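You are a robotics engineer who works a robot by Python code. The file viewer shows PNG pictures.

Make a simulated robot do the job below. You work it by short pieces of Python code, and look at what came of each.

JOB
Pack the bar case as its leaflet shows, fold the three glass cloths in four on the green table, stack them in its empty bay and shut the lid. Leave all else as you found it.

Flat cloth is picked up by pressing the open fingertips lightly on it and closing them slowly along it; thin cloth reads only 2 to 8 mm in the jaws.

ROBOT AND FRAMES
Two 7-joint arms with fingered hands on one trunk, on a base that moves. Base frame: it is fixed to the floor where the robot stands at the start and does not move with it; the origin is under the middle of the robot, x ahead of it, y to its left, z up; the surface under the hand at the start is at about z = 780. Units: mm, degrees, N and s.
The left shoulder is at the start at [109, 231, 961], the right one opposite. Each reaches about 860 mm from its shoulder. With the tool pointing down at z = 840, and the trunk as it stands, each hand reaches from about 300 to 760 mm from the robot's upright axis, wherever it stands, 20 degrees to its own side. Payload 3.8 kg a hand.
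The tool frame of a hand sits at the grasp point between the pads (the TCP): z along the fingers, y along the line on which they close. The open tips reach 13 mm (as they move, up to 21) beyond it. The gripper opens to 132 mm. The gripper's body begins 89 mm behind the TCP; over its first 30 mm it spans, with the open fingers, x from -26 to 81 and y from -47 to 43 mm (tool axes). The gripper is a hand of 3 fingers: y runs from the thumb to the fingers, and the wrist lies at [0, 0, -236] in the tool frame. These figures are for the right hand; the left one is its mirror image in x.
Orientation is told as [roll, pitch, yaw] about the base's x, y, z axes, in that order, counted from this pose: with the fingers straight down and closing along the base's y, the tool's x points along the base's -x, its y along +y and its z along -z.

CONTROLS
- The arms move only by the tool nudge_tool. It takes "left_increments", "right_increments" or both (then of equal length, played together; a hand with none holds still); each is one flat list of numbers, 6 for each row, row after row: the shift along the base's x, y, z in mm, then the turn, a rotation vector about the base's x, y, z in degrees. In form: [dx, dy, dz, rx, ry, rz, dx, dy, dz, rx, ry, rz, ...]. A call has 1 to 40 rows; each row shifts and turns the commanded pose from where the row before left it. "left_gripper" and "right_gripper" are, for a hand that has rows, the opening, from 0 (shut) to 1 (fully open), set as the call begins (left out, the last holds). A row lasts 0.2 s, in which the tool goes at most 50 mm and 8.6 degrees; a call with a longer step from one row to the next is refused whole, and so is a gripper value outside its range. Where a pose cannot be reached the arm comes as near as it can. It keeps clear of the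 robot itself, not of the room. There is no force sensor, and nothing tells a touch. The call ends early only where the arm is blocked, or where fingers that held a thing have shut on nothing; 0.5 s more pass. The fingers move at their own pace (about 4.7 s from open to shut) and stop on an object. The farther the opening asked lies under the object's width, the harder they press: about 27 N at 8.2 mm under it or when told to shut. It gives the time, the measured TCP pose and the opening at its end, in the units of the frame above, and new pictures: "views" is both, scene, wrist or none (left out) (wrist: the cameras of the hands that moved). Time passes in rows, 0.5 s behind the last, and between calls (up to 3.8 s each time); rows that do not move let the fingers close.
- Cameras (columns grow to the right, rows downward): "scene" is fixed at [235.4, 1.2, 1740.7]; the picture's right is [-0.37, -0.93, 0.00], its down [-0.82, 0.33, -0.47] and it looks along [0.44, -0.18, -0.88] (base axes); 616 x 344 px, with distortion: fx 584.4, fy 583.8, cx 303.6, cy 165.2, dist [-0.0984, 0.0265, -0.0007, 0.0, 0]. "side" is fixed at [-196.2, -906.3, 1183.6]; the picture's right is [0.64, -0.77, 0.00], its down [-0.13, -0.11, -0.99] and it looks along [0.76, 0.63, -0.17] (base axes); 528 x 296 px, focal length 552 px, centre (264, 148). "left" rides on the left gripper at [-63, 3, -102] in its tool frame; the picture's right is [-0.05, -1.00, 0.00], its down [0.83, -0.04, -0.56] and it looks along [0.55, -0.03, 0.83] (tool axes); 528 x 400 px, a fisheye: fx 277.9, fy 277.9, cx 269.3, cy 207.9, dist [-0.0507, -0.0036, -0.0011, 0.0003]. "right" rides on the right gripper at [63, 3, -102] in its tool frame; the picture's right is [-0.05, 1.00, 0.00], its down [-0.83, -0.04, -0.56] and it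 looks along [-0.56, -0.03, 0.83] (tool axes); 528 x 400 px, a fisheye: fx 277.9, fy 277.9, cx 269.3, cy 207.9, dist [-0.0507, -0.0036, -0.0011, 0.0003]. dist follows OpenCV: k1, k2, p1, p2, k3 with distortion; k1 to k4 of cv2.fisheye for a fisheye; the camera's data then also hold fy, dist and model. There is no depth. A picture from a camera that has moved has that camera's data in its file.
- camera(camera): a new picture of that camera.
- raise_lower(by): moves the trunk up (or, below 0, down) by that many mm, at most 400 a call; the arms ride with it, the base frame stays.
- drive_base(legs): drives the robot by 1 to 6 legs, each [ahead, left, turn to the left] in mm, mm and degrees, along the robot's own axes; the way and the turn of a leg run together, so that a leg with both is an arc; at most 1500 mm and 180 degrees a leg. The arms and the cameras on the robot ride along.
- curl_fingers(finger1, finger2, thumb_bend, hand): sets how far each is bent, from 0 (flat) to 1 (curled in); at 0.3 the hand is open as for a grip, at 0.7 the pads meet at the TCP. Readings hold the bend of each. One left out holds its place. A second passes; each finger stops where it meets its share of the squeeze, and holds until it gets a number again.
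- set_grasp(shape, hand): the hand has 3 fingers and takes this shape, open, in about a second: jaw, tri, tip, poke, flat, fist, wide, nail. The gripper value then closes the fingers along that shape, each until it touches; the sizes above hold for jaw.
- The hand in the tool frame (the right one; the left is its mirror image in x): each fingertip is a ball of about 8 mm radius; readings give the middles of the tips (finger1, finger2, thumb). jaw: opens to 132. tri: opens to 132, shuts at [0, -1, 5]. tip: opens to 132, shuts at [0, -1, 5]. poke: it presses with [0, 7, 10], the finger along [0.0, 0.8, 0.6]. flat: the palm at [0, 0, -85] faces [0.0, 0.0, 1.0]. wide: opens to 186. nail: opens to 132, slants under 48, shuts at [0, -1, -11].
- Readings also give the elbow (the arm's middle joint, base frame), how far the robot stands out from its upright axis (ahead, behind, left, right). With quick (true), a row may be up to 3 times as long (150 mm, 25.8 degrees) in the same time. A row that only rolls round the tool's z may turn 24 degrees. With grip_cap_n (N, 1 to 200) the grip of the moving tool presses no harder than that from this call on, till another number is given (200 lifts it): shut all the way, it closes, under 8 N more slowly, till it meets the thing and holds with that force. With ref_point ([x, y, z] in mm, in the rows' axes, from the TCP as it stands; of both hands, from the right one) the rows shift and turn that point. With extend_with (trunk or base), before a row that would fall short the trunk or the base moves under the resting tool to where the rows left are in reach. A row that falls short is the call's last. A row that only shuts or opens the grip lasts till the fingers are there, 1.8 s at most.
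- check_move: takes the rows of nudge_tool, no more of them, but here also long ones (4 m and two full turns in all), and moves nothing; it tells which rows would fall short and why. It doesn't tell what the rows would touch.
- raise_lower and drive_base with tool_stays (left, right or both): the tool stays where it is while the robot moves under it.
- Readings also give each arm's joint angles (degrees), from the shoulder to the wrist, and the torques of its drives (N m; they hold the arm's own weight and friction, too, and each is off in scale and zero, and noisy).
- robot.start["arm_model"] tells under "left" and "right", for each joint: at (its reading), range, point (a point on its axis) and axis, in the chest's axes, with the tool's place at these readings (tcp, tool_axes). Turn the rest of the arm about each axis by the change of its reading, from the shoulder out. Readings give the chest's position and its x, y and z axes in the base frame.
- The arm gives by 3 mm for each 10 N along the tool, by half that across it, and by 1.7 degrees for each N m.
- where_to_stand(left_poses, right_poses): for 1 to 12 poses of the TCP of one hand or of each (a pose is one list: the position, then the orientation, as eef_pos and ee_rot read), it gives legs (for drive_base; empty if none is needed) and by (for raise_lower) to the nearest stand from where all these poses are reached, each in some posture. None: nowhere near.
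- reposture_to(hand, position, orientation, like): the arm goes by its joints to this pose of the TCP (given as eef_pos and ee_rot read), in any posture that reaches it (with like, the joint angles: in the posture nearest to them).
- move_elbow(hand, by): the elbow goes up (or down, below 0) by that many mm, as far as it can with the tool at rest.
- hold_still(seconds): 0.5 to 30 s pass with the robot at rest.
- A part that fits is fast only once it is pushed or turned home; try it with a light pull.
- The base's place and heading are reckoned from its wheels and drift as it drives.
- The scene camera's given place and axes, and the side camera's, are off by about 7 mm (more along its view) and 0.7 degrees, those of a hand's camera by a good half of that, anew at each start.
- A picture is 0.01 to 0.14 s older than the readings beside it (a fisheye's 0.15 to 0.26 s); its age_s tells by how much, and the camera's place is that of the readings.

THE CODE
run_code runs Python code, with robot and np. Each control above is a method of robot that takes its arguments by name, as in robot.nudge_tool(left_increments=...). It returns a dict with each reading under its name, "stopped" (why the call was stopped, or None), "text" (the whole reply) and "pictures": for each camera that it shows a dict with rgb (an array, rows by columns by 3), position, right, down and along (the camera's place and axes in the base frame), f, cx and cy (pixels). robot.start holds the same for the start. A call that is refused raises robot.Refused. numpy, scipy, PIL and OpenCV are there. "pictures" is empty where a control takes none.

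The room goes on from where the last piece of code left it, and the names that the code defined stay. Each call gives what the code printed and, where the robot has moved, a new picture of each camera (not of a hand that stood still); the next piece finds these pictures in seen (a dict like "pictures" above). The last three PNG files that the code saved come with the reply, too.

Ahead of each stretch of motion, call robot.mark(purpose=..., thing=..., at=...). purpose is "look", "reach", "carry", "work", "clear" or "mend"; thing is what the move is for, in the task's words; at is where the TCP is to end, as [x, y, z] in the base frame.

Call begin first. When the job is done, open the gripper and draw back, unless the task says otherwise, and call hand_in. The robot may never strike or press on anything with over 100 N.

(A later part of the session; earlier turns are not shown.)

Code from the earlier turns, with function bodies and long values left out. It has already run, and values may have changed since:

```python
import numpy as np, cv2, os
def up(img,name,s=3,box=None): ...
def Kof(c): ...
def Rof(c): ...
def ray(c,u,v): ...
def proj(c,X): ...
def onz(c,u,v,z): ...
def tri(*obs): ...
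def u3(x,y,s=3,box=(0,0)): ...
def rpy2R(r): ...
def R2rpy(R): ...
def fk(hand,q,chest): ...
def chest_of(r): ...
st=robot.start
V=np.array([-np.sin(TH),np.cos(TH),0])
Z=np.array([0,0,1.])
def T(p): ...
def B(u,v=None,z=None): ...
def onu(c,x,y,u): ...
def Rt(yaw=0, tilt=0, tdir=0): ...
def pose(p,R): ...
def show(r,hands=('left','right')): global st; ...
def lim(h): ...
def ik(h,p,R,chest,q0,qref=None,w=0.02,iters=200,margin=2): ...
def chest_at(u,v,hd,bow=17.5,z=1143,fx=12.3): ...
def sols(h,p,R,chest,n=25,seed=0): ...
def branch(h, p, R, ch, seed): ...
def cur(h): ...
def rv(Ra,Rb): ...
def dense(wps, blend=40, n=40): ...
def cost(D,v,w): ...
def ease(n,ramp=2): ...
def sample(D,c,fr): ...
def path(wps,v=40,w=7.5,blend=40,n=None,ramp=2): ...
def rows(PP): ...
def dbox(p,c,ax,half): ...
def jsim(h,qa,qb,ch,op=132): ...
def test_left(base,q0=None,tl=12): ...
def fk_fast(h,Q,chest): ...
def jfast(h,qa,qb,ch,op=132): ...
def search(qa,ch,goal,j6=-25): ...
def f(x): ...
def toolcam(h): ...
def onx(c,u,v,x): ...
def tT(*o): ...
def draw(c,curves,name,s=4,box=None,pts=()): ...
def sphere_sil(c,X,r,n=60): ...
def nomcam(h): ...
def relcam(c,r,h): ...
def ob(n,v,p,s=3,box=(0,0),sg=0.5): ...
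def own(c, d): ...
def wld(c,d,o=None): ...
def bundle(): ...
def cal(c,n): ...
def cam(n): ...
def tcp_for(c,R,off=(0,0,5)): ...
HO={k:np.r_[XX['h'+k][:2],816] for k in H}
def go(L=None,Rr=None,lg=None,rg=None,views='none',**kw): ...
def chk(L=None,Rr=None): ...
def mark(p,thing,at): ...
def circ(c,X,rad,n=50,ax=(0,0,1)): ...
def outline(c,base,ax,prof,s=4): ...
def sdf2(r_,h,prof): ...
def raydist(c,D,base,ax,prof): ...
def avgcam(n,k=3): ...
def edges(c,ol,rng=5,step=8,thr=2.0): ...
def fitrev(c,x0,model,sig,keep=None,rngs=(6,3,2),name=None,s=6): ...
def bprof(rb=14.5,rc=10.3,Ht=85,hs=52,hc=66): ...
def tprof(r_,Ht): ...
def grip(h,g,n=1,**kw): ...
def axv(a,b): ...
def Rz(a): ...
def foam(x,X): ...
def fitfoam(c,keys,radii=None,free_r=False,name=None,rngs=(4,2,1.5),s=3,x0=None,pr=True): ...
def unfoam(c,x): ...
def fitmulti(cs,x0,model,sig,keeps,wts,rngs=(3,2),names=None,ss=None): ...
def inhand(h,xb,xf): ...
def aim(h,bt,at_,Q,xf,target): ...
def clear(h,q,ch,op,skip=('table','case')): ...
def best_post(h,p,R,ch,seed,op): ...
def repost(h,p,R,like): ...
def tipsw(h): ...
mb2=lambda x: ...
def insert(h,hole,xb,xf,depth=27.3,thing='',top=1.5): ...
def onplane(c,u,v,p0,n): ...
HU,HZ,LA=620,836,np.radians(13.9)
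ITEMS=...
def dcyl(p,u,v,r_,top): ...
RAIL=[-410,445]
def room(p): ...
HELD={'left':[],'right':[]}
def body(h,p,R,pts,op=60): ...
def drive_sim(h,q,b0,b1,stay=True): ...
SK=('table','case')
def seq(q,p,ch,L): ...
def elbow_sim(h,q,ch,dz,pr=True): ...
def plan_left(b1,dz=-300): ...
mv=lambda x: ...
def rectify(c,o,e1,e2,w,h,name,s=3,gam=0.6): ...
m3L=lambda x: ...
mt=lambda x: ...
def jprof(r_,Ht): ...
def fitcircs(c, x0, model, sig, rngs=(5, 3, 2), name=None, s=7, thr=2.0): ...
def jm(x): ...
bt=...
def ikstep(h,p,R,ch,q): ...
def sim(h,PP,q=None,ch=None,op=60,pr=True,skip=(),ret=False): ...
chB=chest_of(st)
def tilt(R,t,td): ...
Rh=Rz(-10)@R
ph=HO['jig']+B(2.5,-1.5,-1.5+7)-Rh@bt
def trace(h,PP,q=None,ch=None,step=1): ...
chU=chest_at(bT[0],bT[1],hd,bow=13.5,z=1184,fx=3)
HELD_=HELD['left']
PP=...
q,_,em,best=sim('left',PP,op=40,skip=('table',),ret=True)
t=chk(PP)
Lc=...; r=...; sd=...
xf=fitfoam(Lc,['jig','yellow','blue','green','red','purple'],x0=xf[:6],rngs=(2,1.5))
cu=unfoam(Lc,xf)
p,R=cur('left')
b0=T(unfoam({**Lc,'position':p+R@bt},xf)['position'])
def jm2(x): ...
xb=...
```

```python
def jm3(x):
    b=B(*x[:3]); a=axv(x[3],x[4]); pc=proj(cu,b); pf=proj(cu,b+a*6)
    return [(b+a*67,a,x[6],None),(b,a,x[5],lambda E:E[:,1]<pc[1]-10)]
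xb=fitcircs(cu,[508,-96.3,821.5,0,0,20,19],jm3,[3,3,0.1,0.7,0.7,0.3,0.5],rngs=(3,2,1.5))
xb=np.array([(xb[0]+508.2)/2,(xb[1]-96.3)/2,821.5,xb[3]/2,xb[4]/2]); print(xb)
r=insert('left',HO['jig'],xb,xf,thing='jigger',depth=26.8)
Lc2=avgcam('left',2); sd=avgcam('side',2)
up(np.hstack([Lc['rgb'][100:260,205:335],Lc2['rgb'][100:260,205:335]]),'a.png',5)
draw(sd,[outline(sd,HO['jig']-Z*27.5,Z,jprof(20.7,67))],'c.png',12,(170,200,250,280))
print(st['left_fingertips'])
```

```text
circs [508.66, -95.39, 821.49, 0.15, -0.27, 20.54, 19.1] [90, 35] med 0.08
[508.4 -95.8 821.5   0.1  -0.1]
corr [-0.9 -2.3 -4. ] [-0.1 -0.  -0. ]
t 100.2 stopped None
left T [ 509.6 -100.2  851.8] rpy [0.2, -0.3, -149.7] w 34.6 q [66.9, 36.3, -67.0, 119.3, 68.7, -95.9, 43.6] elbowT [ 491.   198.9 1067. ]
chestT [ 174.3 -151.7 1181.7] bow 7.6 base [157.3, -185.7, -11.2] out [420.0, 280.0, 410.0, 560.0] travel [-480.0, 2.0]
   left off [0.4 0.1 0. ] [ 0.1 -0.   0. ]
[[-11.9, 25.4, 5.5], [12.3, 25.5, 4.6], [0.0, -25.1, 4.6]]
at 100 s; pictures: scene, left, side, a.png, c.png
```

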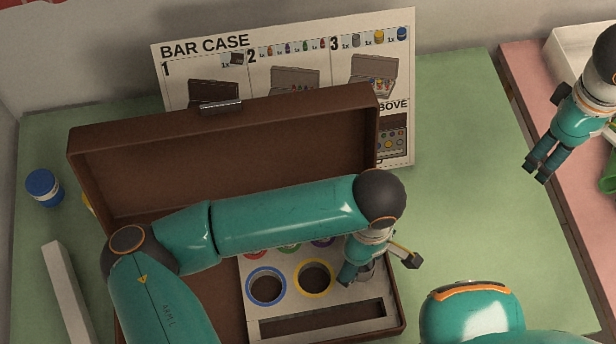

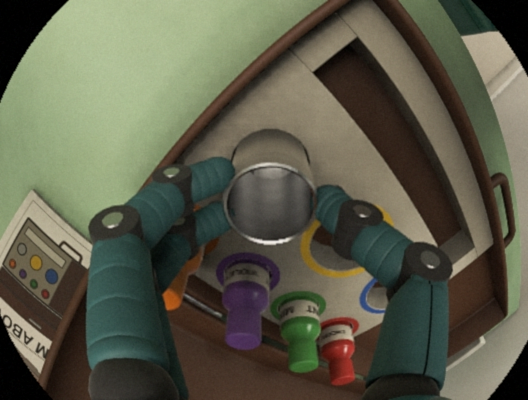

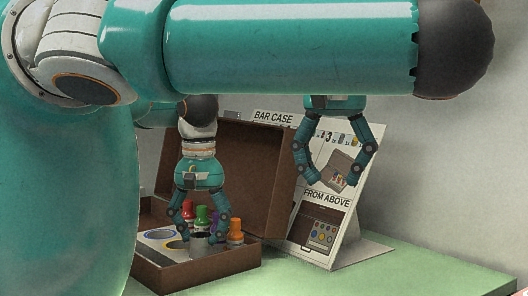

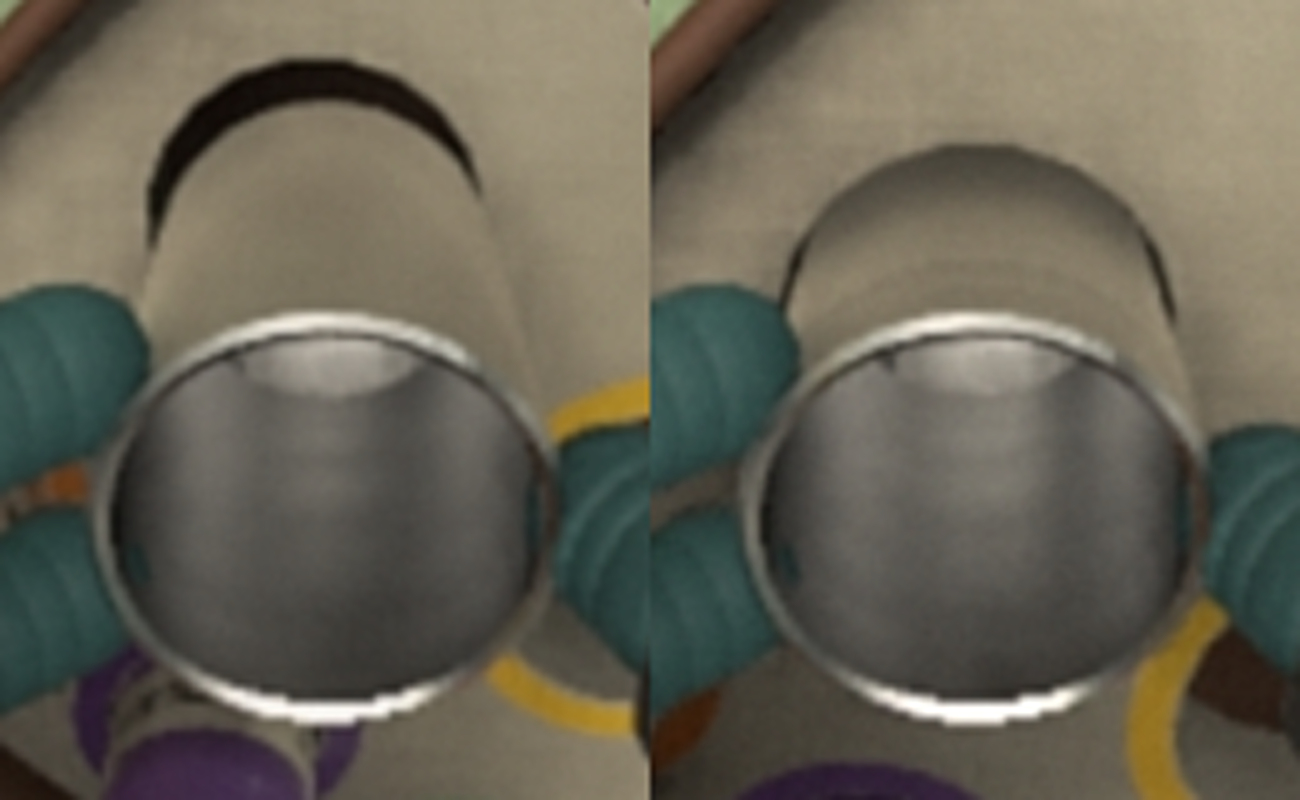

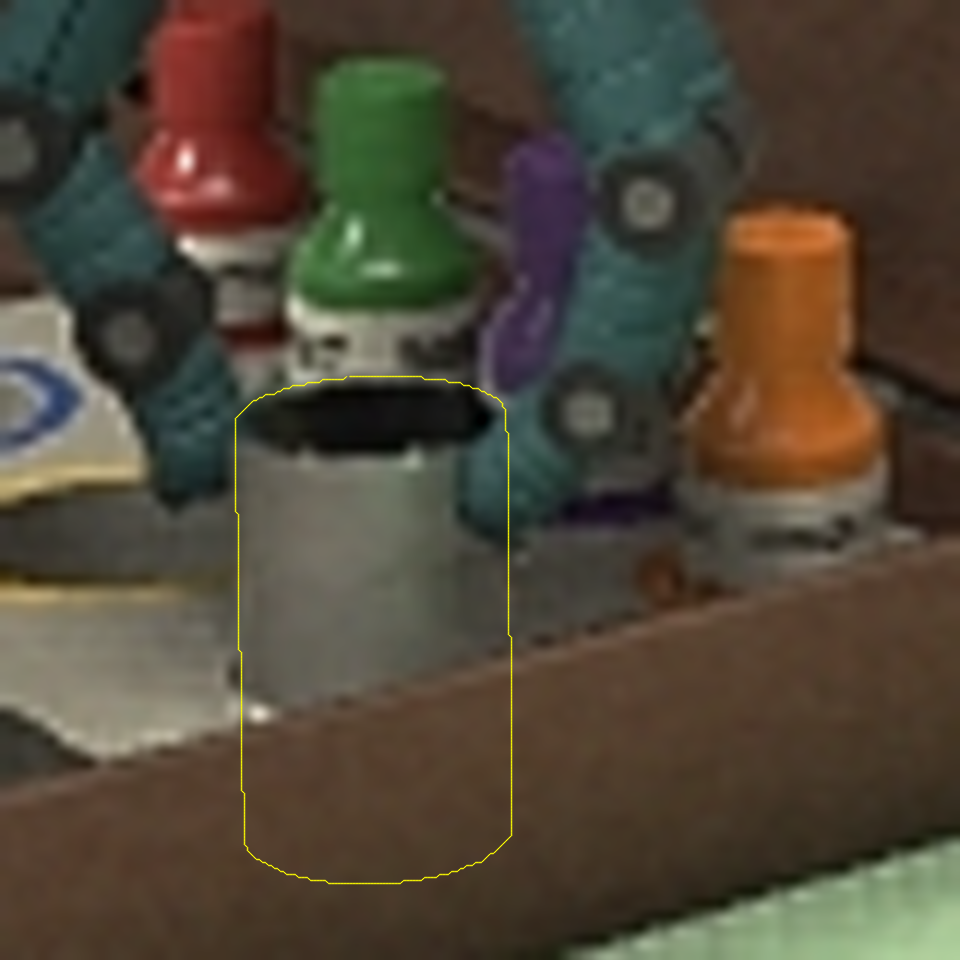

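```python
import inspect
sc=avgcam('scene'); sd=avgcam('side'); lc=avgcam('left')
up(sc['rgb'],'sc.png',2); up(sd['rgb'],'sd.png',2); up(lc['rgb'],'lc.png',2)
print(ITEMS, HELD, RAIL)
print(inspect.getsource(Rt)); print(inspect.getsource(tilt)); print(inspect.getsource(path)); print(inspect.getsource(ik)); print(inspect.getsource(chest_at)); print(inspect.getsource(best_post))
print(tprof)
```

```text
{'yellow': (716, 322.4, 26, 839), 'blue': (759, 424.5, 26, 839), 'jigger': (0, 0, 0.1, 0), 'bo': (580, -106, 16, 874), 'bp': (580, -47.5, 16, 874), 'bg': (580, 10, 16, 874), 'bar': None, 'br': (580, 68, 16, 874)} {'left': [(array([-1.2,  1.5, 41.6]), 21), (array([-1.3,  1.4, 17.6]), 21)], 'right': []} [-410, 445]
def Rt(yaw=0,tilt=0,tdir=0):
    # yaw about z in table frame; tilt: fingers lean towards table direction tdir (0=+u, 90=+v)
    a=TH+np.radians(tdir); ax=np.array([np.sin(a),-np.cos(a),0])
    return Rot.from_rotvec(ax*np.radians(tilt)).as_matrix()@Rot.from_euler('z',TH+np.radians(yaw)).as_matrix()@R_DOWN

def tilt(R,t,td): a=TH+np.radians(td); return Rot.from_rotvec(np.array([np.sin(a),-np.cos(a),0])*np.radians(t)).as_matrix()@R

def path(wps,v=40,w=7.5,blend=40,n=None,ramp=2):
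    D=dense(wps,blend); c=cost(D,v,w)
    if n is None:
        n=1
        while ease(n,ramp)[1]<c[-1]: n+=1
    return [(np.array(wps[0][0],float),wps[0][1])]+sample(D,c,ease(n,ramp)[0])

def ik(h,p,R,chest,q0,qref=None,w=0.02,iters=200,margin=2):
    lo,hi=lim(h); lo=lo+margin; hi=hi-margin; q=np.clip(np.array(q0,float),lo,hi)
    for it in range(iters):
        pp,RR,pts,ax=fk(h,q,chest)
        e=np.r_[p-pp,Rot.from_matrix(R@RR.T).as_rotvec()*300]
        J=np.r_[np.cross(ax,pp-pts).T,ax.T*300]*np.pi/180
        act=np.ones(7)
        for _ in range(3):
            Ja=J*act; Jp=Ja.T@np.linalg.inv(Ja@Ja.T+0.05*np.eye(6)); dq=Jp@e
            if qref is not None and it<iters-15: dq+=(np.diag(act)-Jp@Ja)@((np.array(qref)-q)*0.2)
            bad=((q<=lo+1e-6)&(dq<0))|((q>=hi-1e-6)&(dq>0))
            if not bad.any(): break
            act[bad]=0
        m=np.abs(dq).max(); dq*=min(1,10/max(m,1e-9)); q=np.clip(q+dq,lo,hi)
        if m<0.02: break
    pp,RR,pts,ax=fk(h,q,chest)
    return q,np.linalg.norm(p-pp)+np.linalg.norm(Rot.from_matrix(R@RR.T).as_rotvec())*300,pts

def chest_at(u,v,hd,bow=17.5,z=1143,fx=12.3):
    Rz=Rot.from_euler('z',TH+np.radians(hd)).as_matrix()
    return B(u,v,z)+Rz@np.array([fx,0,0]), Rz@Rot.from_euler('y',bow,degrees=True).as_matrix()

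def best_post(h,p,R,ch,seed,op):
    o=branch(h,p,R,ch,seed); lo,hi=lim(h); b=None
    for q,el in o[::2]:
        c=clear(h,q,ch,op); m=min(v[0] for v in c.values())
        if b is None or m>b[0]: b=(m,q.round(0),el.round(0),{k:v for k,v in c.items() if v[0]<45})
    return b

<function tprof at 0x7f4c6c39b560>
at 100 s; pictures: sc.png, sd.png, lc.png
```

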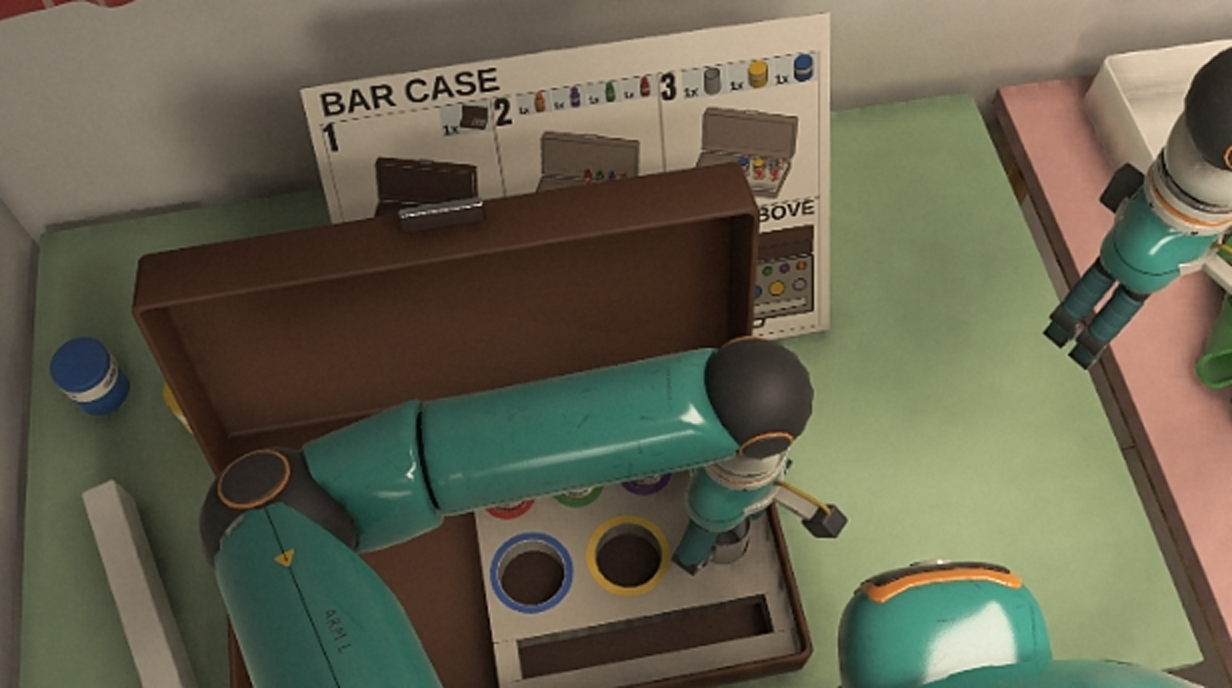

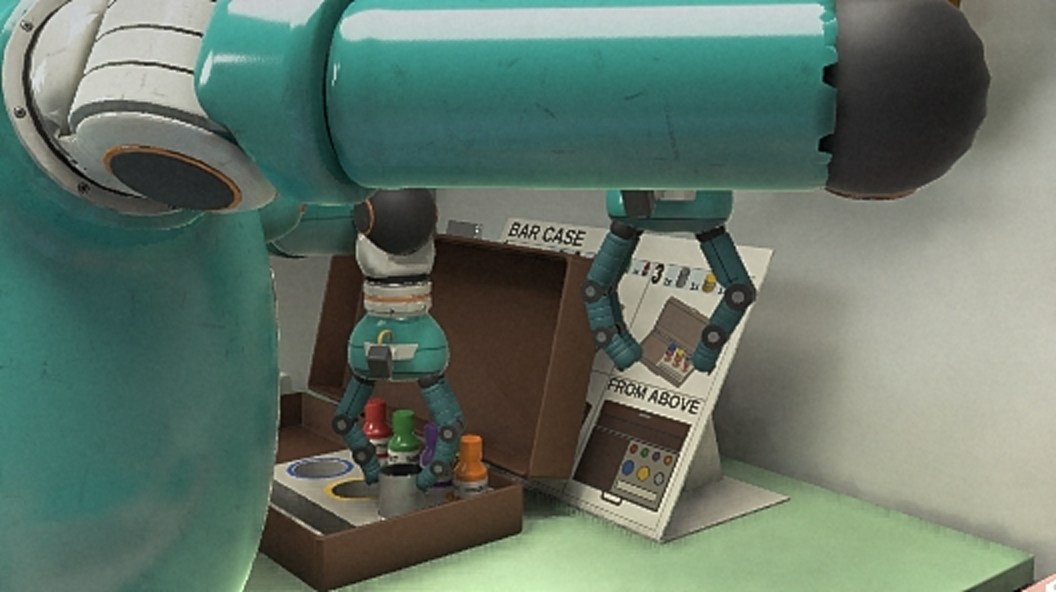

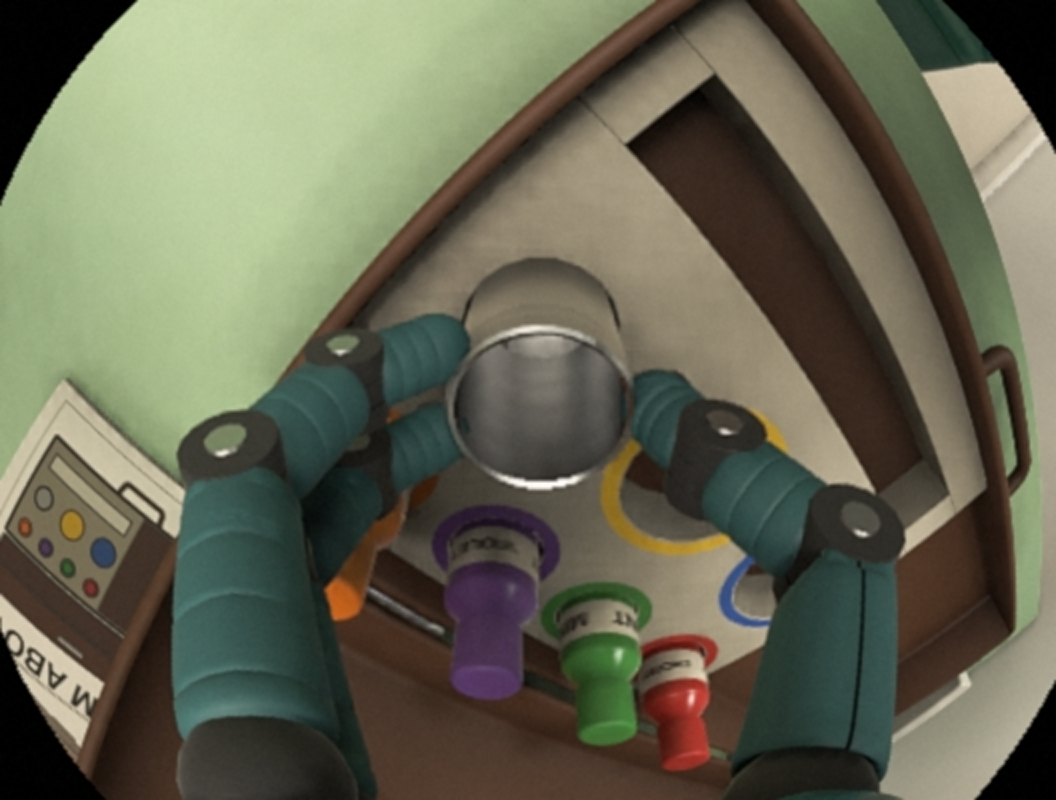

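```python
HELD['left']=[]; ITEMS['jigger']=(508,-98,21,856); ITEMS['yellow']=(717.5,322.5,26,839); ITEMS['blue']=(759.8,422.5,26,839)
ch=chest_of(st); p0,R0=cur('left'); q0=np.array(st['left_joint angles'])
print(lim('left'), T(ch[0]))
for yaw,tl,td in [(55,19,-108),(50,19,-108),(60,19,-108),(55,16,-95),(55,19,-90),(45,19,-90),(65,22,-100),(55,22,-80),(55,25,-70),(70,22,-90),(80,22,-90),(90,22,-90),(90,25,-70)]:
    Rg=Rt(yaw,tl,td); pg=tcp_for(B(717.5,322.5,829),Rg)
    for nm,c_ in (('top',ch),('low',chest_at(191,-151,0,17.3,1144,14))):
        q,e,pts=ik('left',pg,Rg,c_,[20,20,-40,40,40,-90,135])
        print(yaw,tl,td,nm,q.round(0),round(e,1),{k:v for k,v in clear('left',q,c_,64).items() if v[0]<45 and k!='yellow'})
```

```text
(array([ -66.,  -23., -147.,    2., -164., -115., -172.]), array([170., 147., 147., 144., 164., 115., 172.])) [ 174.3 -151.7 1181.7]
55 19 -108 top [ 69.  45. -14.  11.  55. -95. 118.] 4.1 {'lid': (14, 'block'), 'bar': (42, 'fing')}
55 19 -108 low [  60.   55.   -6.   47.   64. -108.  135.] 0.0 {'lid': (16, 'block'), 'bar': (43, 'fing')}
50 19 -108 top [ 69.  45. -15.  11.  56. -95. 113.] 4.1 {'lid': (15, 'fore'), 'bar': (43, 'fing')}
50 19 -108 low [  60.   55.   -6.   47.   64. -108.  130.] 0.0 {'lid': (17, 'block'), 'bar': (44, 'fing')}
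60 19 -108 top [ 69.  45. -13.  11.  55. -95. 123.] 4.1 {'lid': (13, 'block'), 'bar': (42, 'fing')}
60 19 -108 low [  60.   55.   -6.   47.   64. -108.  140.] 0.0 {'lid': (15, 'block'), 'bar': (42, 'fing')}
55 16 -95 top [ 56.  48.  -9.  37.  58. -98. 129.] 0.0 {'lid': (10, 'block'), 'bar': (42, 'fing')}
55 16 -95 low [  54.   55.   -1.   57.   63. -107.  139.] 0.0 {'lid': (10, 'block'), 'bar': (42, 'fing')}
55 19 -90 top [ 55.  48.  -7.  35.  60. -97. 127.] 0.0 {'lid': (17, 'block'), 'bar': (40, 'fing')}
55 19 -90 low [  53.   55.    1.   56.   65. -106.  137.] 0.0 {'lid': (17, 'block'), 'bar': (40, 'fing')}
45 19 -90 top [ 55.  48.  -9.  35.  61. -97. 117.] 0.0 {'lid': (21, 'block'), 'bar': (42, 'fing')}
45 19 -90 low [  53.   56.   -1.   56.   66. -105.  128.] 0.0 {'lid': (21, 'block'), 'bar': (42, 'fing')}
65 22 -100 top [ 68.  45. -11.  11.  57. -95. 126.] 5.2 {'lid': (13, 'fing'), 'bar': (40, 'fing')}
65 22 -100 low [  59.   55.   -3.   47.   65. -108.  143.] 0.0 {'lwall': (44, 'fore'), 'lid': (15, 'fing'), 'bar': (40, 'fing')}
55 22 -80 top [ 51.  49.  -4.  40.  63. -96. 127.] 0.0 {'lwall': (44, 'fore'), 'lid': (21, 'fing'), 'bar': (38, 'fing')}
55 22 -80 low [  50.   55.    4.   59.   68. -104.  137.] 0.0 {'lwall': (44, 'fore'), 'lid': (21, 'fing'), 'bar': (38, 'fing')}
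55 25 -70 top [ 46.  49.  -0.  47.  66. -94. 128.] 0.0 {'lwall': (38, 'fore'), 'lid': (21, 'fing'), 'bar': (32, 'fing')}
55 25 -70 low [  45.   55.    8.   63.   70. -100.  137.] 0.0 {'lwall': (38, 'fore'), 'lid': (21, 'fing'), 'bar': (32, 'fing')}
70 22 -90 top [ 58.  47.  -6.  28.  59. -97. 138.] 0.0 {'lwall': (43, 'fore'), 'lid': (11, 'fing'), 'bar': (40, 'fing')}
70 22 -90 low [  54.   54.    3.   53.   65. -107.  150.] 0.0 {'lwall': (43, 'fore'), 'lid': (11, 'fing'), 'bar': (40, 'fing')}
80 22 -90 top [ 58.  47.  -4.  28.  58. -98. 148.] 0.0 {'lwall': (43, 'fore'), 'lid': (4, 'fing'), 'bar': (43, 'fing')}
80 22 -90 low [  54.   54.    3.   53.   65. -107.  160.] 0.0 {'lwall': (43, 'fore'), 'lid': (4, 'fing'), 'bar': (43, 'fing')}
90 22 -90 top [ 58.  47.  -3.  28.  57. -98. 157.] 0.0 {'lwall': (43, 'fore'), 'lid': (-2, 'fing')}
90 22 -90 low [  54.   54.    4.   53.   64. -107.  170.] 0.0 {'lwall': (43, 'fore'), 'lid': (-2, 'fing')}
90 25 -70 top [ 46.  47.   4.  47.  62. -96. 163.] 0.0 {'lwall': (38, 'fore'), 'lid': (-2, 'fing'), 'bar': (43, 'fing')}
90 25 -70 low [  46.   51.   15.   63.   62. -105.  170.] 0.0 {'lwall': (38, 'fore'), 'lid': (-2, 'fing'), 'bar': (43, 'fing')}
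at 100 s; pictures: none, as the robot has not moved
```

```python
Rg=Rt(48,21,-82); pg=tcp_for(B(717.5,322.5,829),Rg); print(T(pg))
pre=pg-Rg[:,2]*50
W1=[(p0+Z*62,R0,25),(B(530,120,935),Rt(285)),(B(600,345,935),Rt(360,12,-82)),(pre,Rg)]
PP=path([(p0,R0)]+W1); q=sim('left',PP,q0,ch,op=64,skip=SK); chk(PP)
PP2=path([(pre,Rg),(pg,Rg)],v=20); q=sim('left',PP2,q,ch,op=64,skip=SK)
ITEMS['yellow']=(0,0,0.1,0); HELD['left']=[(Rg.T@(B(717.5,322.5,z)-pg),27) for z in (805,820)]
for yw in (330,315,300,270):
    Rh=Rz(yw-48)@Rg; ph=HO['yellow']+Z*(829-781.7+7)+Rz(yw-48)@(pg-B(717.5,322.5,829))
    W2=[(pg+Z*25+V*10,Rg,15),(B(690,365,895),Rg,30),(B(590,350,925),Rz(-10)@Rg),(B(520,150,925),Rz((yw-408)*0.7)@Rg),(ph+Z*35,Rh,25),(ph,Rh)]
    print(yw,end=' '); PP3=path([(pg,Rg)]+W2); q_=sim('left',PP3,q,ch,op=52,skip=SK)
    PP4=path([(ph,Rh),(ph-Z*34.5,Rh)]); sim('left',PP4,q_,ch,op=64,skip=('table',))
ITEMS['yellow']=(717.5,322.5,26,839); HELD['left']=[]
```

```text
[717.3 324.3 833.7]
left 29 rows err 0.0 q [ 64.  66. -56.  41. 108. -85. 122.] elb [ 423.  330. 1142.] margin [96. 53. 80. 13. 55. 17. 50.] dq 8 {'lwall': (30, 'fore', 29), 'lid': (-10, 'fing', 24), 'yellow': (30, 'fing', 29), 'jigger': (9, 'fing', 1), 'bo': (13, 'fing', 1), 'bp': (34, 'fing', 5), 'bg': (37, 'fing', 6)}
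every row is in reach
left fingertips at the last pose, as now bent (base frame): [[763.0, 216.0, 866.0], [744.0, 202.0, 871.0], [784.0, 172.0, 883.0]]
left 4 rows err 0.0 q [ 61.  62. -56.  40. 107. -80. 122.] elb [ 427.  321. 1119.] margin [107.  82.  91.  38.  56.  31.  49.] dq 2 {'lwall': (33, 'fore', 1), 'lid': (23, 'block', 4), 'yellow': (5, 'fing', 4)}
330 left 18 rows err 0.0 q [ 65.  53. -61. 112.  95. -91. 130.] elb [ 459.  279. 1101.] margin [103.  55.  86.  28.  46.  23.  40.] dq 12 {'lwall': (12, 'fore', 4), 'lid': (14, 'cam', 9), 'jigger': (30, 'held', 18), 'bp': (34, 'held', 17), 'bg': (8, 'fing', 18), 'bar': (32, 'held', 4), 'br': (26, 'held', 14)}
left 1 rows err 0.0 q [ 62.  51. -64. 110.  91. -88. 128.] elb [ 455.  276. 1084.] margin [108.  74.  83.  34.  73.  27.  44.] dq 0 {'case': (-50, 'held', 1), 'lid': (22, 'cam', 1), 'jigger': (18, 'fing', 1), 'bp': (33, 'cam', 1), 'bg': (-5, 'fing', 1), 'br': (19, 'fing', 1)}
315 left 19 rows err 0.0 q [ 68.  50. -65. 110.  95. -94. 117.] elb [ 474.  261. 1108.] margin [100.  55.  82.  30.  46.  19.  48.] dq 12 {'lwall': (12, 'fore', 3), 'lid': (8, 'cam', 9), 'jigger': (30, 'held', 19), 'bp': (30, 'fing', 19), 'bg': (2, 'fing', 19), 'bar': (32, 'held', 4), 'br': (26, 'held', 15)}
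left 1 rows err 0.0 q [ 66.  48. -67. 108.  92. -91. 115.] elb [ 471.  258. 1091.] margin [104.  71.  80.  36.  72.  24.  57.] dq 0 {'case': (-50, 'held', 1), 'lid': (30, 'cam', 1), 'jigger': (23, 'fing', 1), 'bp': (28, 'fing', 1), 'bg': (-13, 'fing', 1), 'br': (21, 'fing', 1)}
300 left 20 rows err 0.0 q [ 73.  48. -70. 109.  95. -95. 105.] elb [ 489.  244. 1121.] margin [97. 56. 77. 30. 47. 16. 48.] dq 13 {'lwall': (12, 'fore', 3), 'lid': (3, 'cam', 9), 'jigger': (30, 'held', 20), 'bp': (17, 'fing', 20), 'bg': (4, 'fing', 20), 'bar': (32, 'held', 4), 'br': (26, 'held', 16)}
left 1 rows err 0.0 q [ 70.  46. -72. 106.  92. -93. 104.] elb [ 486.  241. 1104.] margin [100.  69.  75.  38.  72.  22.  68.] dq 0 {'case': (-50, 'held', 1), 'lid': (36, 'fore', 1), 'jigger': (30, 'held', 1), 'bo': (33, 'cam', 1), 'bp': (11, 'fing', 1), 'bg': (-10, 'fing', 1), 'br': (29, 'fing', 1)}
270 left 24 rows err 0.0 q [ 81.  44. -80. 110.  94. -96.  83.] elb [ 510.  211. 1150.] margin [88. 57. 67. 30. 47. 14. 48.] dq 13 {'lwall': (12, 'fore', 3), 'lid': (-3, 'cam', 10), 'jigger': (30, 'held', 24), 'bp': (1, 'fing', 24), 'bg': (9, 'fing', 24), 'bar': (32, 'held', 4), 'br': (25, 'fing', 20)}
left 1 rows err 0.0 q [ 79.  42. -82. 107.  90. -93.  82.] elb [ 509.  207. 1132.] margin [91. 65. 65. 37. 74. 22. 90.] dq 0 {'case': (-50, 'held', 1), 'jigger': (30, 'held', 1), 'bo': (34, 'fing', 1), 'bp': (-13, 'fing', 1), 'bg': (3, 'fing', 1)}
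at 100 s; pictures: scene, side
```

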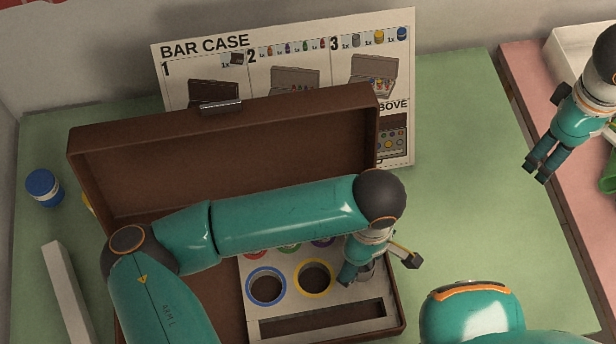

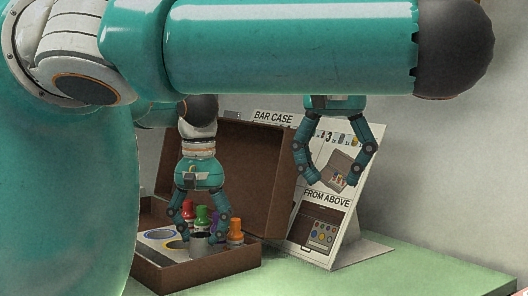

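```python
Rg=Rt(48,19,-84); pg=tcp_for(B(717.5,322.5,829),Rg); print(T(pg))
pre=pg-Rg[:,2]*45+V*6
W1=[(p0+Z*62,R0,25),(B(510,130,925),Rt(290)),(B(550,350,920),Rt(375,8,-84),50),(B(660,368,900),Rt(405,14,-84)),(pre,Rg)]
PP=path([(p0,R0)]+W1); q=sim('left',PP,q0,ch,op=66,skip=SK); chk(PP)
PP2=path([(pre,Rg),(pg,Rg)],v=20); q=sim('left',PP2,q,ch,op=66,skip=SK)
ITEMS['yellow']=(0,0,0.1,0); HELD['left']=[(Rg.T@(B(717.5,322.5,z)-pg),27) for z in (805,820)]
for yw in (345,360,370,380):
    Rh=Rz(yw-48)@Rg; ph=HO['yellow']+Z*(829-781.7+7)+Rz(yw-48)@(pg-B(717.5,322.5,829))
    W2=[(pg+Z*25+V*10,Rg,15),(B(690,355,890),Rg,30),(B(545,345,915),Rg),(B(495,150,925),Rz((yw-408)*0.6)@Rg),(ph+Z*45,Rh,25),(ph,Rh)]
    print(yw,end=' '); PP3=path([(pg,Rg)]+W2); q_=sim('left',PP3,q,ch,op=52,skip=SK)
    PP4=path([(ph,Rh),(ph-Z*34.5,Rh)]); sim('left',PP4,q_,ch,op=64,skip=SK)
ITEMS['yellow']=(717.5,322.5,26,839); HELD['left']=[]
```

```text
[717.3 324.1 833.7]
left 30 rows err 0.0 q [ 64.  64. -55.  40. 105. -85. 123.] elb [ 427.  326. 1140.] margin [96. 45. 80. 10. 56. 17. 45.] dq 13 {'lwall': (33, 'fore', 28), 'lid': (10, 'fing', 26), 'yellow': (30, 'fing', 30), 'jigger': (10, 'fing', 1), 'bo': (13, 'fing', 1), 'bp': (32, 'fing', 5), 'bg': (34, 'fing', 7), 'bar': (38, 'fing', 28), 'br': (37, 'fing', 8)}
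every row is in reach
left fingertips at the last pose, as now bent (base frame): [[765.0, 220.0, 863.0], [746.0, 206.0, 869.0], [785.0, 175.0, 879.0]]
left 4 rows err 0.0 q [ 61.  62. -55.  41. 104. -81. 124.] elb [ 428.  319. 1119.] margin [106.  83.  92.  38.  59.  31.  48.] dq 2 {'lwall': (38, 'fore', 1), 'lid': (19, 'block', 4), 'yellow': (5, 'fing', 3)}
345 left 18 rows err 0.0 q [ 62.  55. -59. 116.  92. -87. 145.] elb [ 446.  293. 1098.] margin [103.  45.  88.  21.  43.  25.  24.] dq 13 {'lwall': (27, 'fore', 3), 'lid': (13, 'fing', 5), 'jigger': (26, 'fing', 18), 'bp': (34, 'held', 17), 'bg': (20, 'fing', 18), 'bar': (28, 'held', 5), 'br': (35, 'fing', 18)}
left 1 rows err 0.0 q [ 59.  53. -61. 114.  88. -85. 143.] elb [ 441.  290. 1081.] margin [111.  76.  86.  30.  76.  30.  29.] dq 0 {'lid': (23, 'cam', 1), 'jigger': (12, 'fing', 1), 'bp': (34, 'held', 1), 'bg': (13, 'fing', 1), 'br': (18, 'fing', 1)}
360 left 18 rows err 0.0 q [ 60.  59. -59. 120.  91. -82. 159.] elb [ 434.  309. 1104.] margin [103.  44.  88.  19.  42.  31.  11.] dq 13 {'lwall': (27, 'fore', 3), 'lid': (13, 'fing', 5), 'jigger': (25, 'fing', 18), 'bp': (34, 'held', 17), 'bg': (32, 'fing', 18), 'bar': (28, 'held', 5), 'br': (39, 'held', 14)}
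left 1 rows err 0.0 q [ 57.  57. -61. 117.  87. -79. 157.] elb [ 429.  306. 1086.] margin [113.  80.  86.  27.  77.  36.  15.] dq 0 {'lid': (27, 'cam', 1), 'jigger': (10, 'fing', 1), 'bp': (34, 'held', 1), 'bg': (30, 'fing', 1), 'br': (26, 'fing', 1)}
370 left 18 rows err 0.0 q [ 59.  61. -59. 122.  89. -78. 169.] elb [ 426.  318. 1108.] margin [103.  44.  88.  17.  42.  31.   1.] dq 13 {'lwall': (27, 'fore', 3), 'lid': (13, 'fing', 5), 'jigger': (26, 'fing', 18), 'bp': (34, 'held', 17), 'bg': (35, 'held', 16), 'bar': (28, 'held', 5), 'br': (39, 'held', 14)}
left 1 rows err 0.0 q [ 56.  59. -61. 120.  85. -76. 167.] elb [ 421.  315. 1089.] margin [114.  82.  86.  24.  79.  39.   5.] dq 0 {'lid': (33, 'cam', 1), 'jigger': (12, 'fing', 1), 'bp': (32, 'fing', 1), 'bg': (35, 'cam', 1), 'br': (35, 'fing', 1)}
380 left 18 rows err 0.0 q [ 116.   58. -132.  125.  112.  -27.  170.] elb [ 472.  240. 1322.] margin [53. 43. 15. 14. 42. 31.  1.] dq 38 {'lwall': (27, 'fore', 3), 'lid': (13, 'fing', 5), 'jigger': (28, 'fing', 18), 'bp': (34, 'held', 17), 'bg': (35, 'held', 16), 'bar': (28, 'held', 5), 'br': (39, 'held', 14)}
left 1 rows err 0.0 q [ 114.   53. -136.  122.  110.  -21.  171.] elb [ 489.  220. 1307.] margin [56. 76. 11. 22. 54. 94.  1.] dq 0 {'jigger': (15, 'fing', 1), 'bp': (26, 'fing', 1), 'bg': (35, 'held', 1), 'br': (37, 'cam', 1)}
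at 100 s; pictures: scene, side
```

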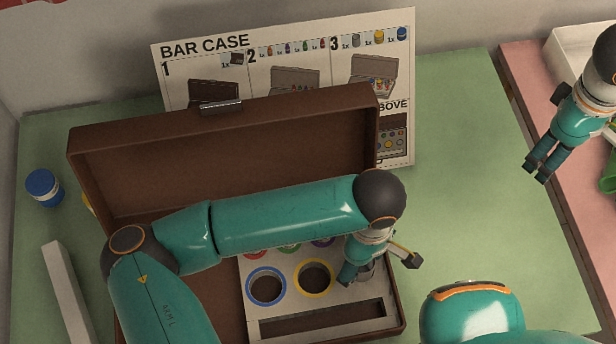

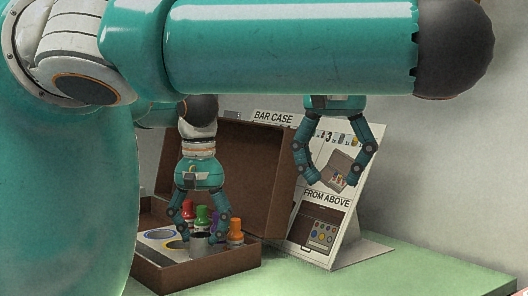

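```python
W1=[(p0+Z*62,R0,25),(B(510,130,925),Rt(290)),(B(550,354,915),Rt(375,8,-84),50),(B(665,378,895),Rt(405,12,-84)),(pre,Rg)]
PP=path([(p0,R0)]+W1); q=sim('left',PP,q0,ch,op=66,skip=SK)
mark('clear','jigger',p0+Z*62)
grip('left',0.42)
p0,R0=cur('left'); PP=path([(p0,R0)]+W1)
mark('reach','yellow tin',pg)
r=go(PP,None,lg=0.5)
```

```text
left 30 rows err 0.0 q [ 64.  64. -55.  40. 104. -85. 123.] elb [ 427.  325. 1140.] margin [96. 46. 80. 10. 57. 17. 45.] dq 13 {'lwall': (31, 'fore', 28), 'lid': (17, 'fing', 26), 'yellow': (30, 'fing', 30), 'jigger': (10, 'fing', 1), 'bo': (13, 'fing', 1), 'bp': (32, 'fing', 5), 'bg': (34, 'fing', 7), 'bar': (37, 'fing', 28), 'br': (37, 'fing', 9)}
t 101.3 stopped None
left T [ 509.5 -100.3  852.1] rpy [0.2, -0.4, -149.7] w 54.8 q [66.9, 36.3, -67.0, 119.3, 68.7, -95.9, 43.6] elbowT [ 492.3  199.2 1067. ]
chestT [ 174.3 -151.7 1181.7] bow 7.6 base [157.3, -185.7, -11.2] out [420.0, 280.0, 410.0, 560.0] travel [-480.0, 2.0]
  tips [[-11.5, 35.0, 5.2], [11.6, 34.7, 5.1], [0.5, -37.5, 4.6]]
t 107.8 stopped None
left T [715.4 344.4 876.6] rpy [-14.4, 12.7, 35.0] w 65.7 q [61.8, 62.8, -46.9, 39.4, 98.4, -87.7, 123.5] elbowT [ 426.1  323.4 1130.9]
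chestT [ 173.5 -151.6 1182.5] bow 7.4 base [157.3, -185.7, -11.2] out [590.0, 280.0, 630.0, 560.0] travel [-480.0, 2.0]
   left off [-0.4 -0.2  0.3] [-0.1  0.1  0.1]
at 108 s; pictures: scene, left, side
```

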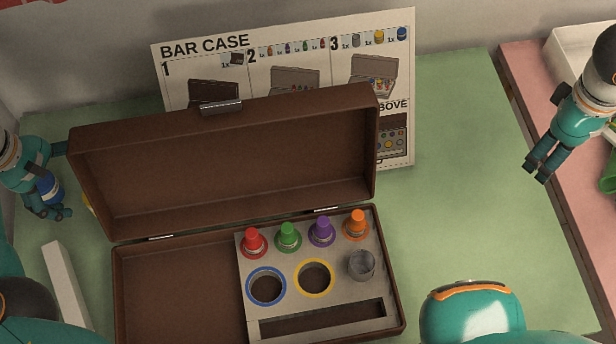

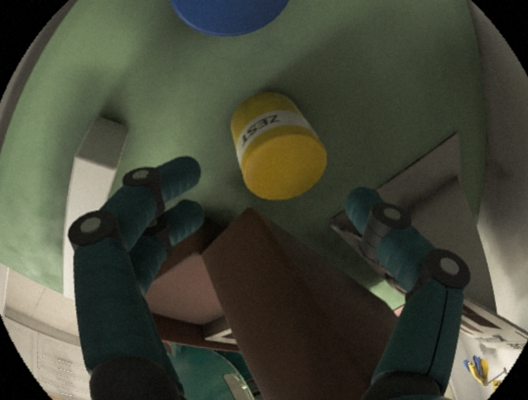

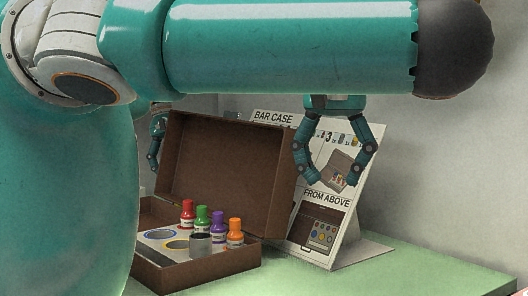

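```python
lc=avgcam('left'); up(lc['rgb'],'lc.png',4,(180,40,400,240))
```

```text
at 108 s; pictures: lc.png
```

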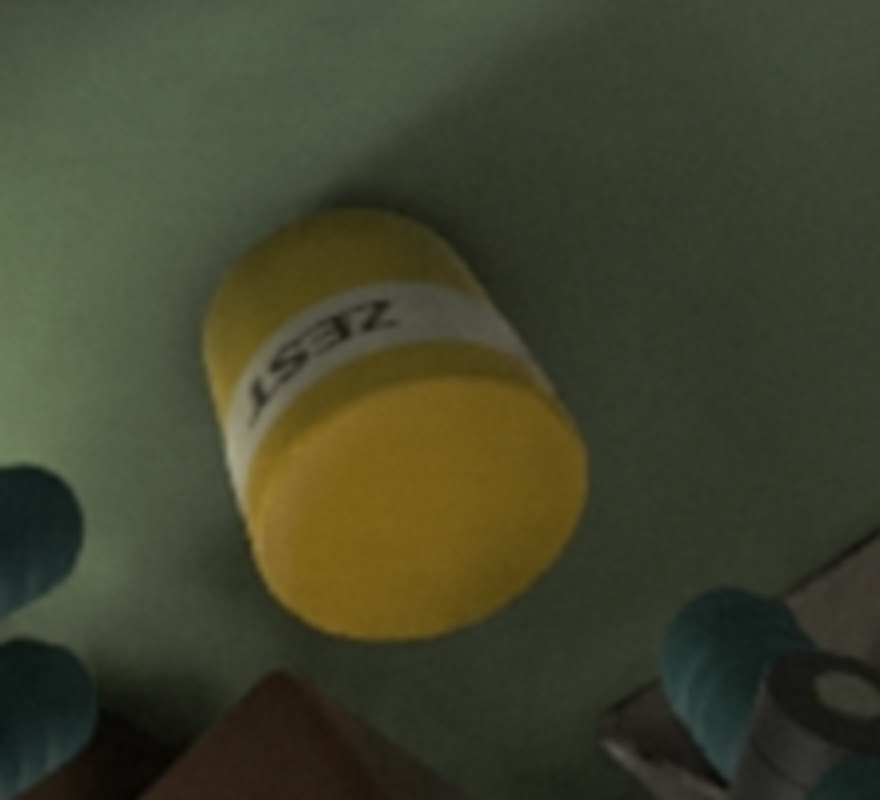

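```python
mt=lambda x:(B(*x[:3]),Z,tprof(x[3],x[4]))
xt=fitrev(lc,[717.5,322.5,781,25.5,57],mt,[6,6,1,0.6,3],name='a.png',s=6)
xt2=fitrev(lc,[717.5,322.5,781,25.5,57],mt,[6,6,5,0.01,3])
xt2=fitrev(lc,[717.5,322.5,781,25.0,57],mt,[6,6,5,0.01,3])
```

```text
fit [720.37, 322.45, 781.23, 26.01, 56.9] n 144 med 0.09
fit [720.98, 324.54, 784.69, 25.5, 55.78] n 143 med 0.08
fit [721.59, 326.58, 787.97, 25.0, 54.8] n 143 med 0.08
at 108 s; pictures: a.png
```

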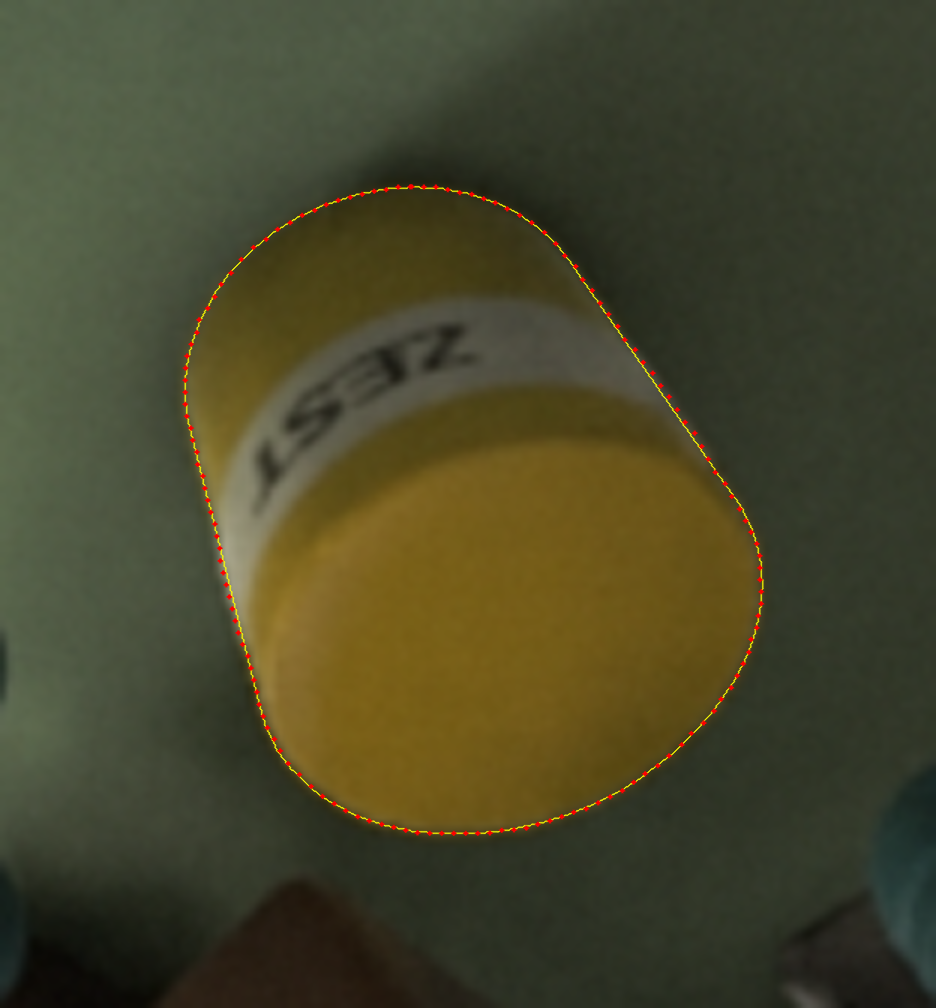

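```python
ch=chest_of(st); q0=np.array(st['left_joint angles']); ITEMS['yellow']=(720.4,322.5,26,838)
# lid outline check
e1=np.array([np.sin(LA),0,np.cos(LA)]); e2=np.array([np.cos(LA),0,-np.sin(LA)])
def lidpts(v_,a,b): P=np.array([HU,v_,HZ])+e1*a+e2*b; return B(*P)
cv=[np.array([proj(lc,lidpts(306,a,b)) for a,b in seg]).reshape(-1,2) for seg in ([(a,0) for a in np.linspace(0,216,30)],[(a,53) for a in np.linspace(0,216,30)],[(0,b) for b in np.linspace(0,53,10)])]
draw(lc,cv,'a.png',3)
out=[]
for yaw in (52,56,60,64,68):
  for tl in (14,16,18,20):
    for td in (-90,-95,-100,-105):
        Rg=Rt(yaw,tl,td); zs=[(Rg@np.array(a))[2] for a in ((12,32,0),(-12,32,0),(0,-34,0))]
        zm=819.5-min(zs); top=zm+max(zs)
        if top>832.5: continue
        pg=tcp_for(B(720.4,322.5,zm),Rg); q,e,pts=ik('left',pg,Rg,ch,q0)
        c_=clear('left',q,ch,62)
        if e<0.1 and q[3]>18: out.append((c_['lid'],yaw,tl,td,round(zm,1),round(top,1),q.round(0)))
out.sort(key=lambda a:-a[0][0])
for o in out[:14]: print(o)
```

```text
((16, 'fing'), 64, 20, -95, np.float64(827.3), np.float64(831.4), array([ 66.,  52., -50.,  22.,  96., -88., 132.]))
((15, 'block'), 52, 18, -100, np.float64(827.4), np.float64(832.3), array([ 67.,  52., -51.,  22.,  95., -89., 121.]))
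((14, 'block'), 56, 18, -100, np.float64(826.9), np.float64(831.2), array([ 67.,  52., -51.,  22.,  95., -89., 125.]))
((13, 'block'), 60, 18, -95, np.float64(827.0), np.float64(831.5), array([ 64.,  55., -50.,  29.,  96., -87., 132.]))
((13, 'block'), 60, 18, -100, np.float64(826.4), np.float64(830.0), array([ 67.,  52., -51.,  22.,  95., -89., 129.]))
((13, 'block'), 64, 18, -100, np.float64(825.8), np.float64(828.7), array([ 67.,  52., -52.,  22.,  95., -89., 133.]))
((13, 'block'), 68, 18, -100, np.float64(825.2), np.float64(827.4), array([ 67.,  51., -52.,  21.,  95., -88., 137.]))
((13, 'fing'), 68, 20, -90, np.float64(827.4), np.float64(831.8), array([ 63.,  56., -49.,  30.,  98., -86., 139.]))
((13, 'fing'), 68, 20, -95, np.float64(826.6), np.float64(830.0), array([ 66.,  52., -50.,  22.,  97., -88., 136.]))
((12, 'block'), 64, 18, -90, np.float64(827.2), np.float64(831.8), array([ 62.,  57., -49.,  34.,  97., -85., 139.]))
((12, 'block'), 64, 18, -95, np.float64(826.5), np.float64(830.3), array([ 64.,  55., -50.,  29.,  96., -87., 136.]))
((12, 'block'), 68, 18, -95, np.float64(825.9), np.float64(829.0), array([ 64.,  55., -50.,  29.,  96., -87., 140.]))
((11, 'block'), 52, 16, -95, np.float64(827.1), np.float64(832.2), array([ 63.,  56., -50.,  34.,  95., -86., 128.]))
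((11, 'block'), 52, 16, -100, np.float64(826.6), np.float64(831.0), array([ 65.,  54., -51.,  30.,  94., -87., 126.]))
at 108 s; pictures: a.png
```

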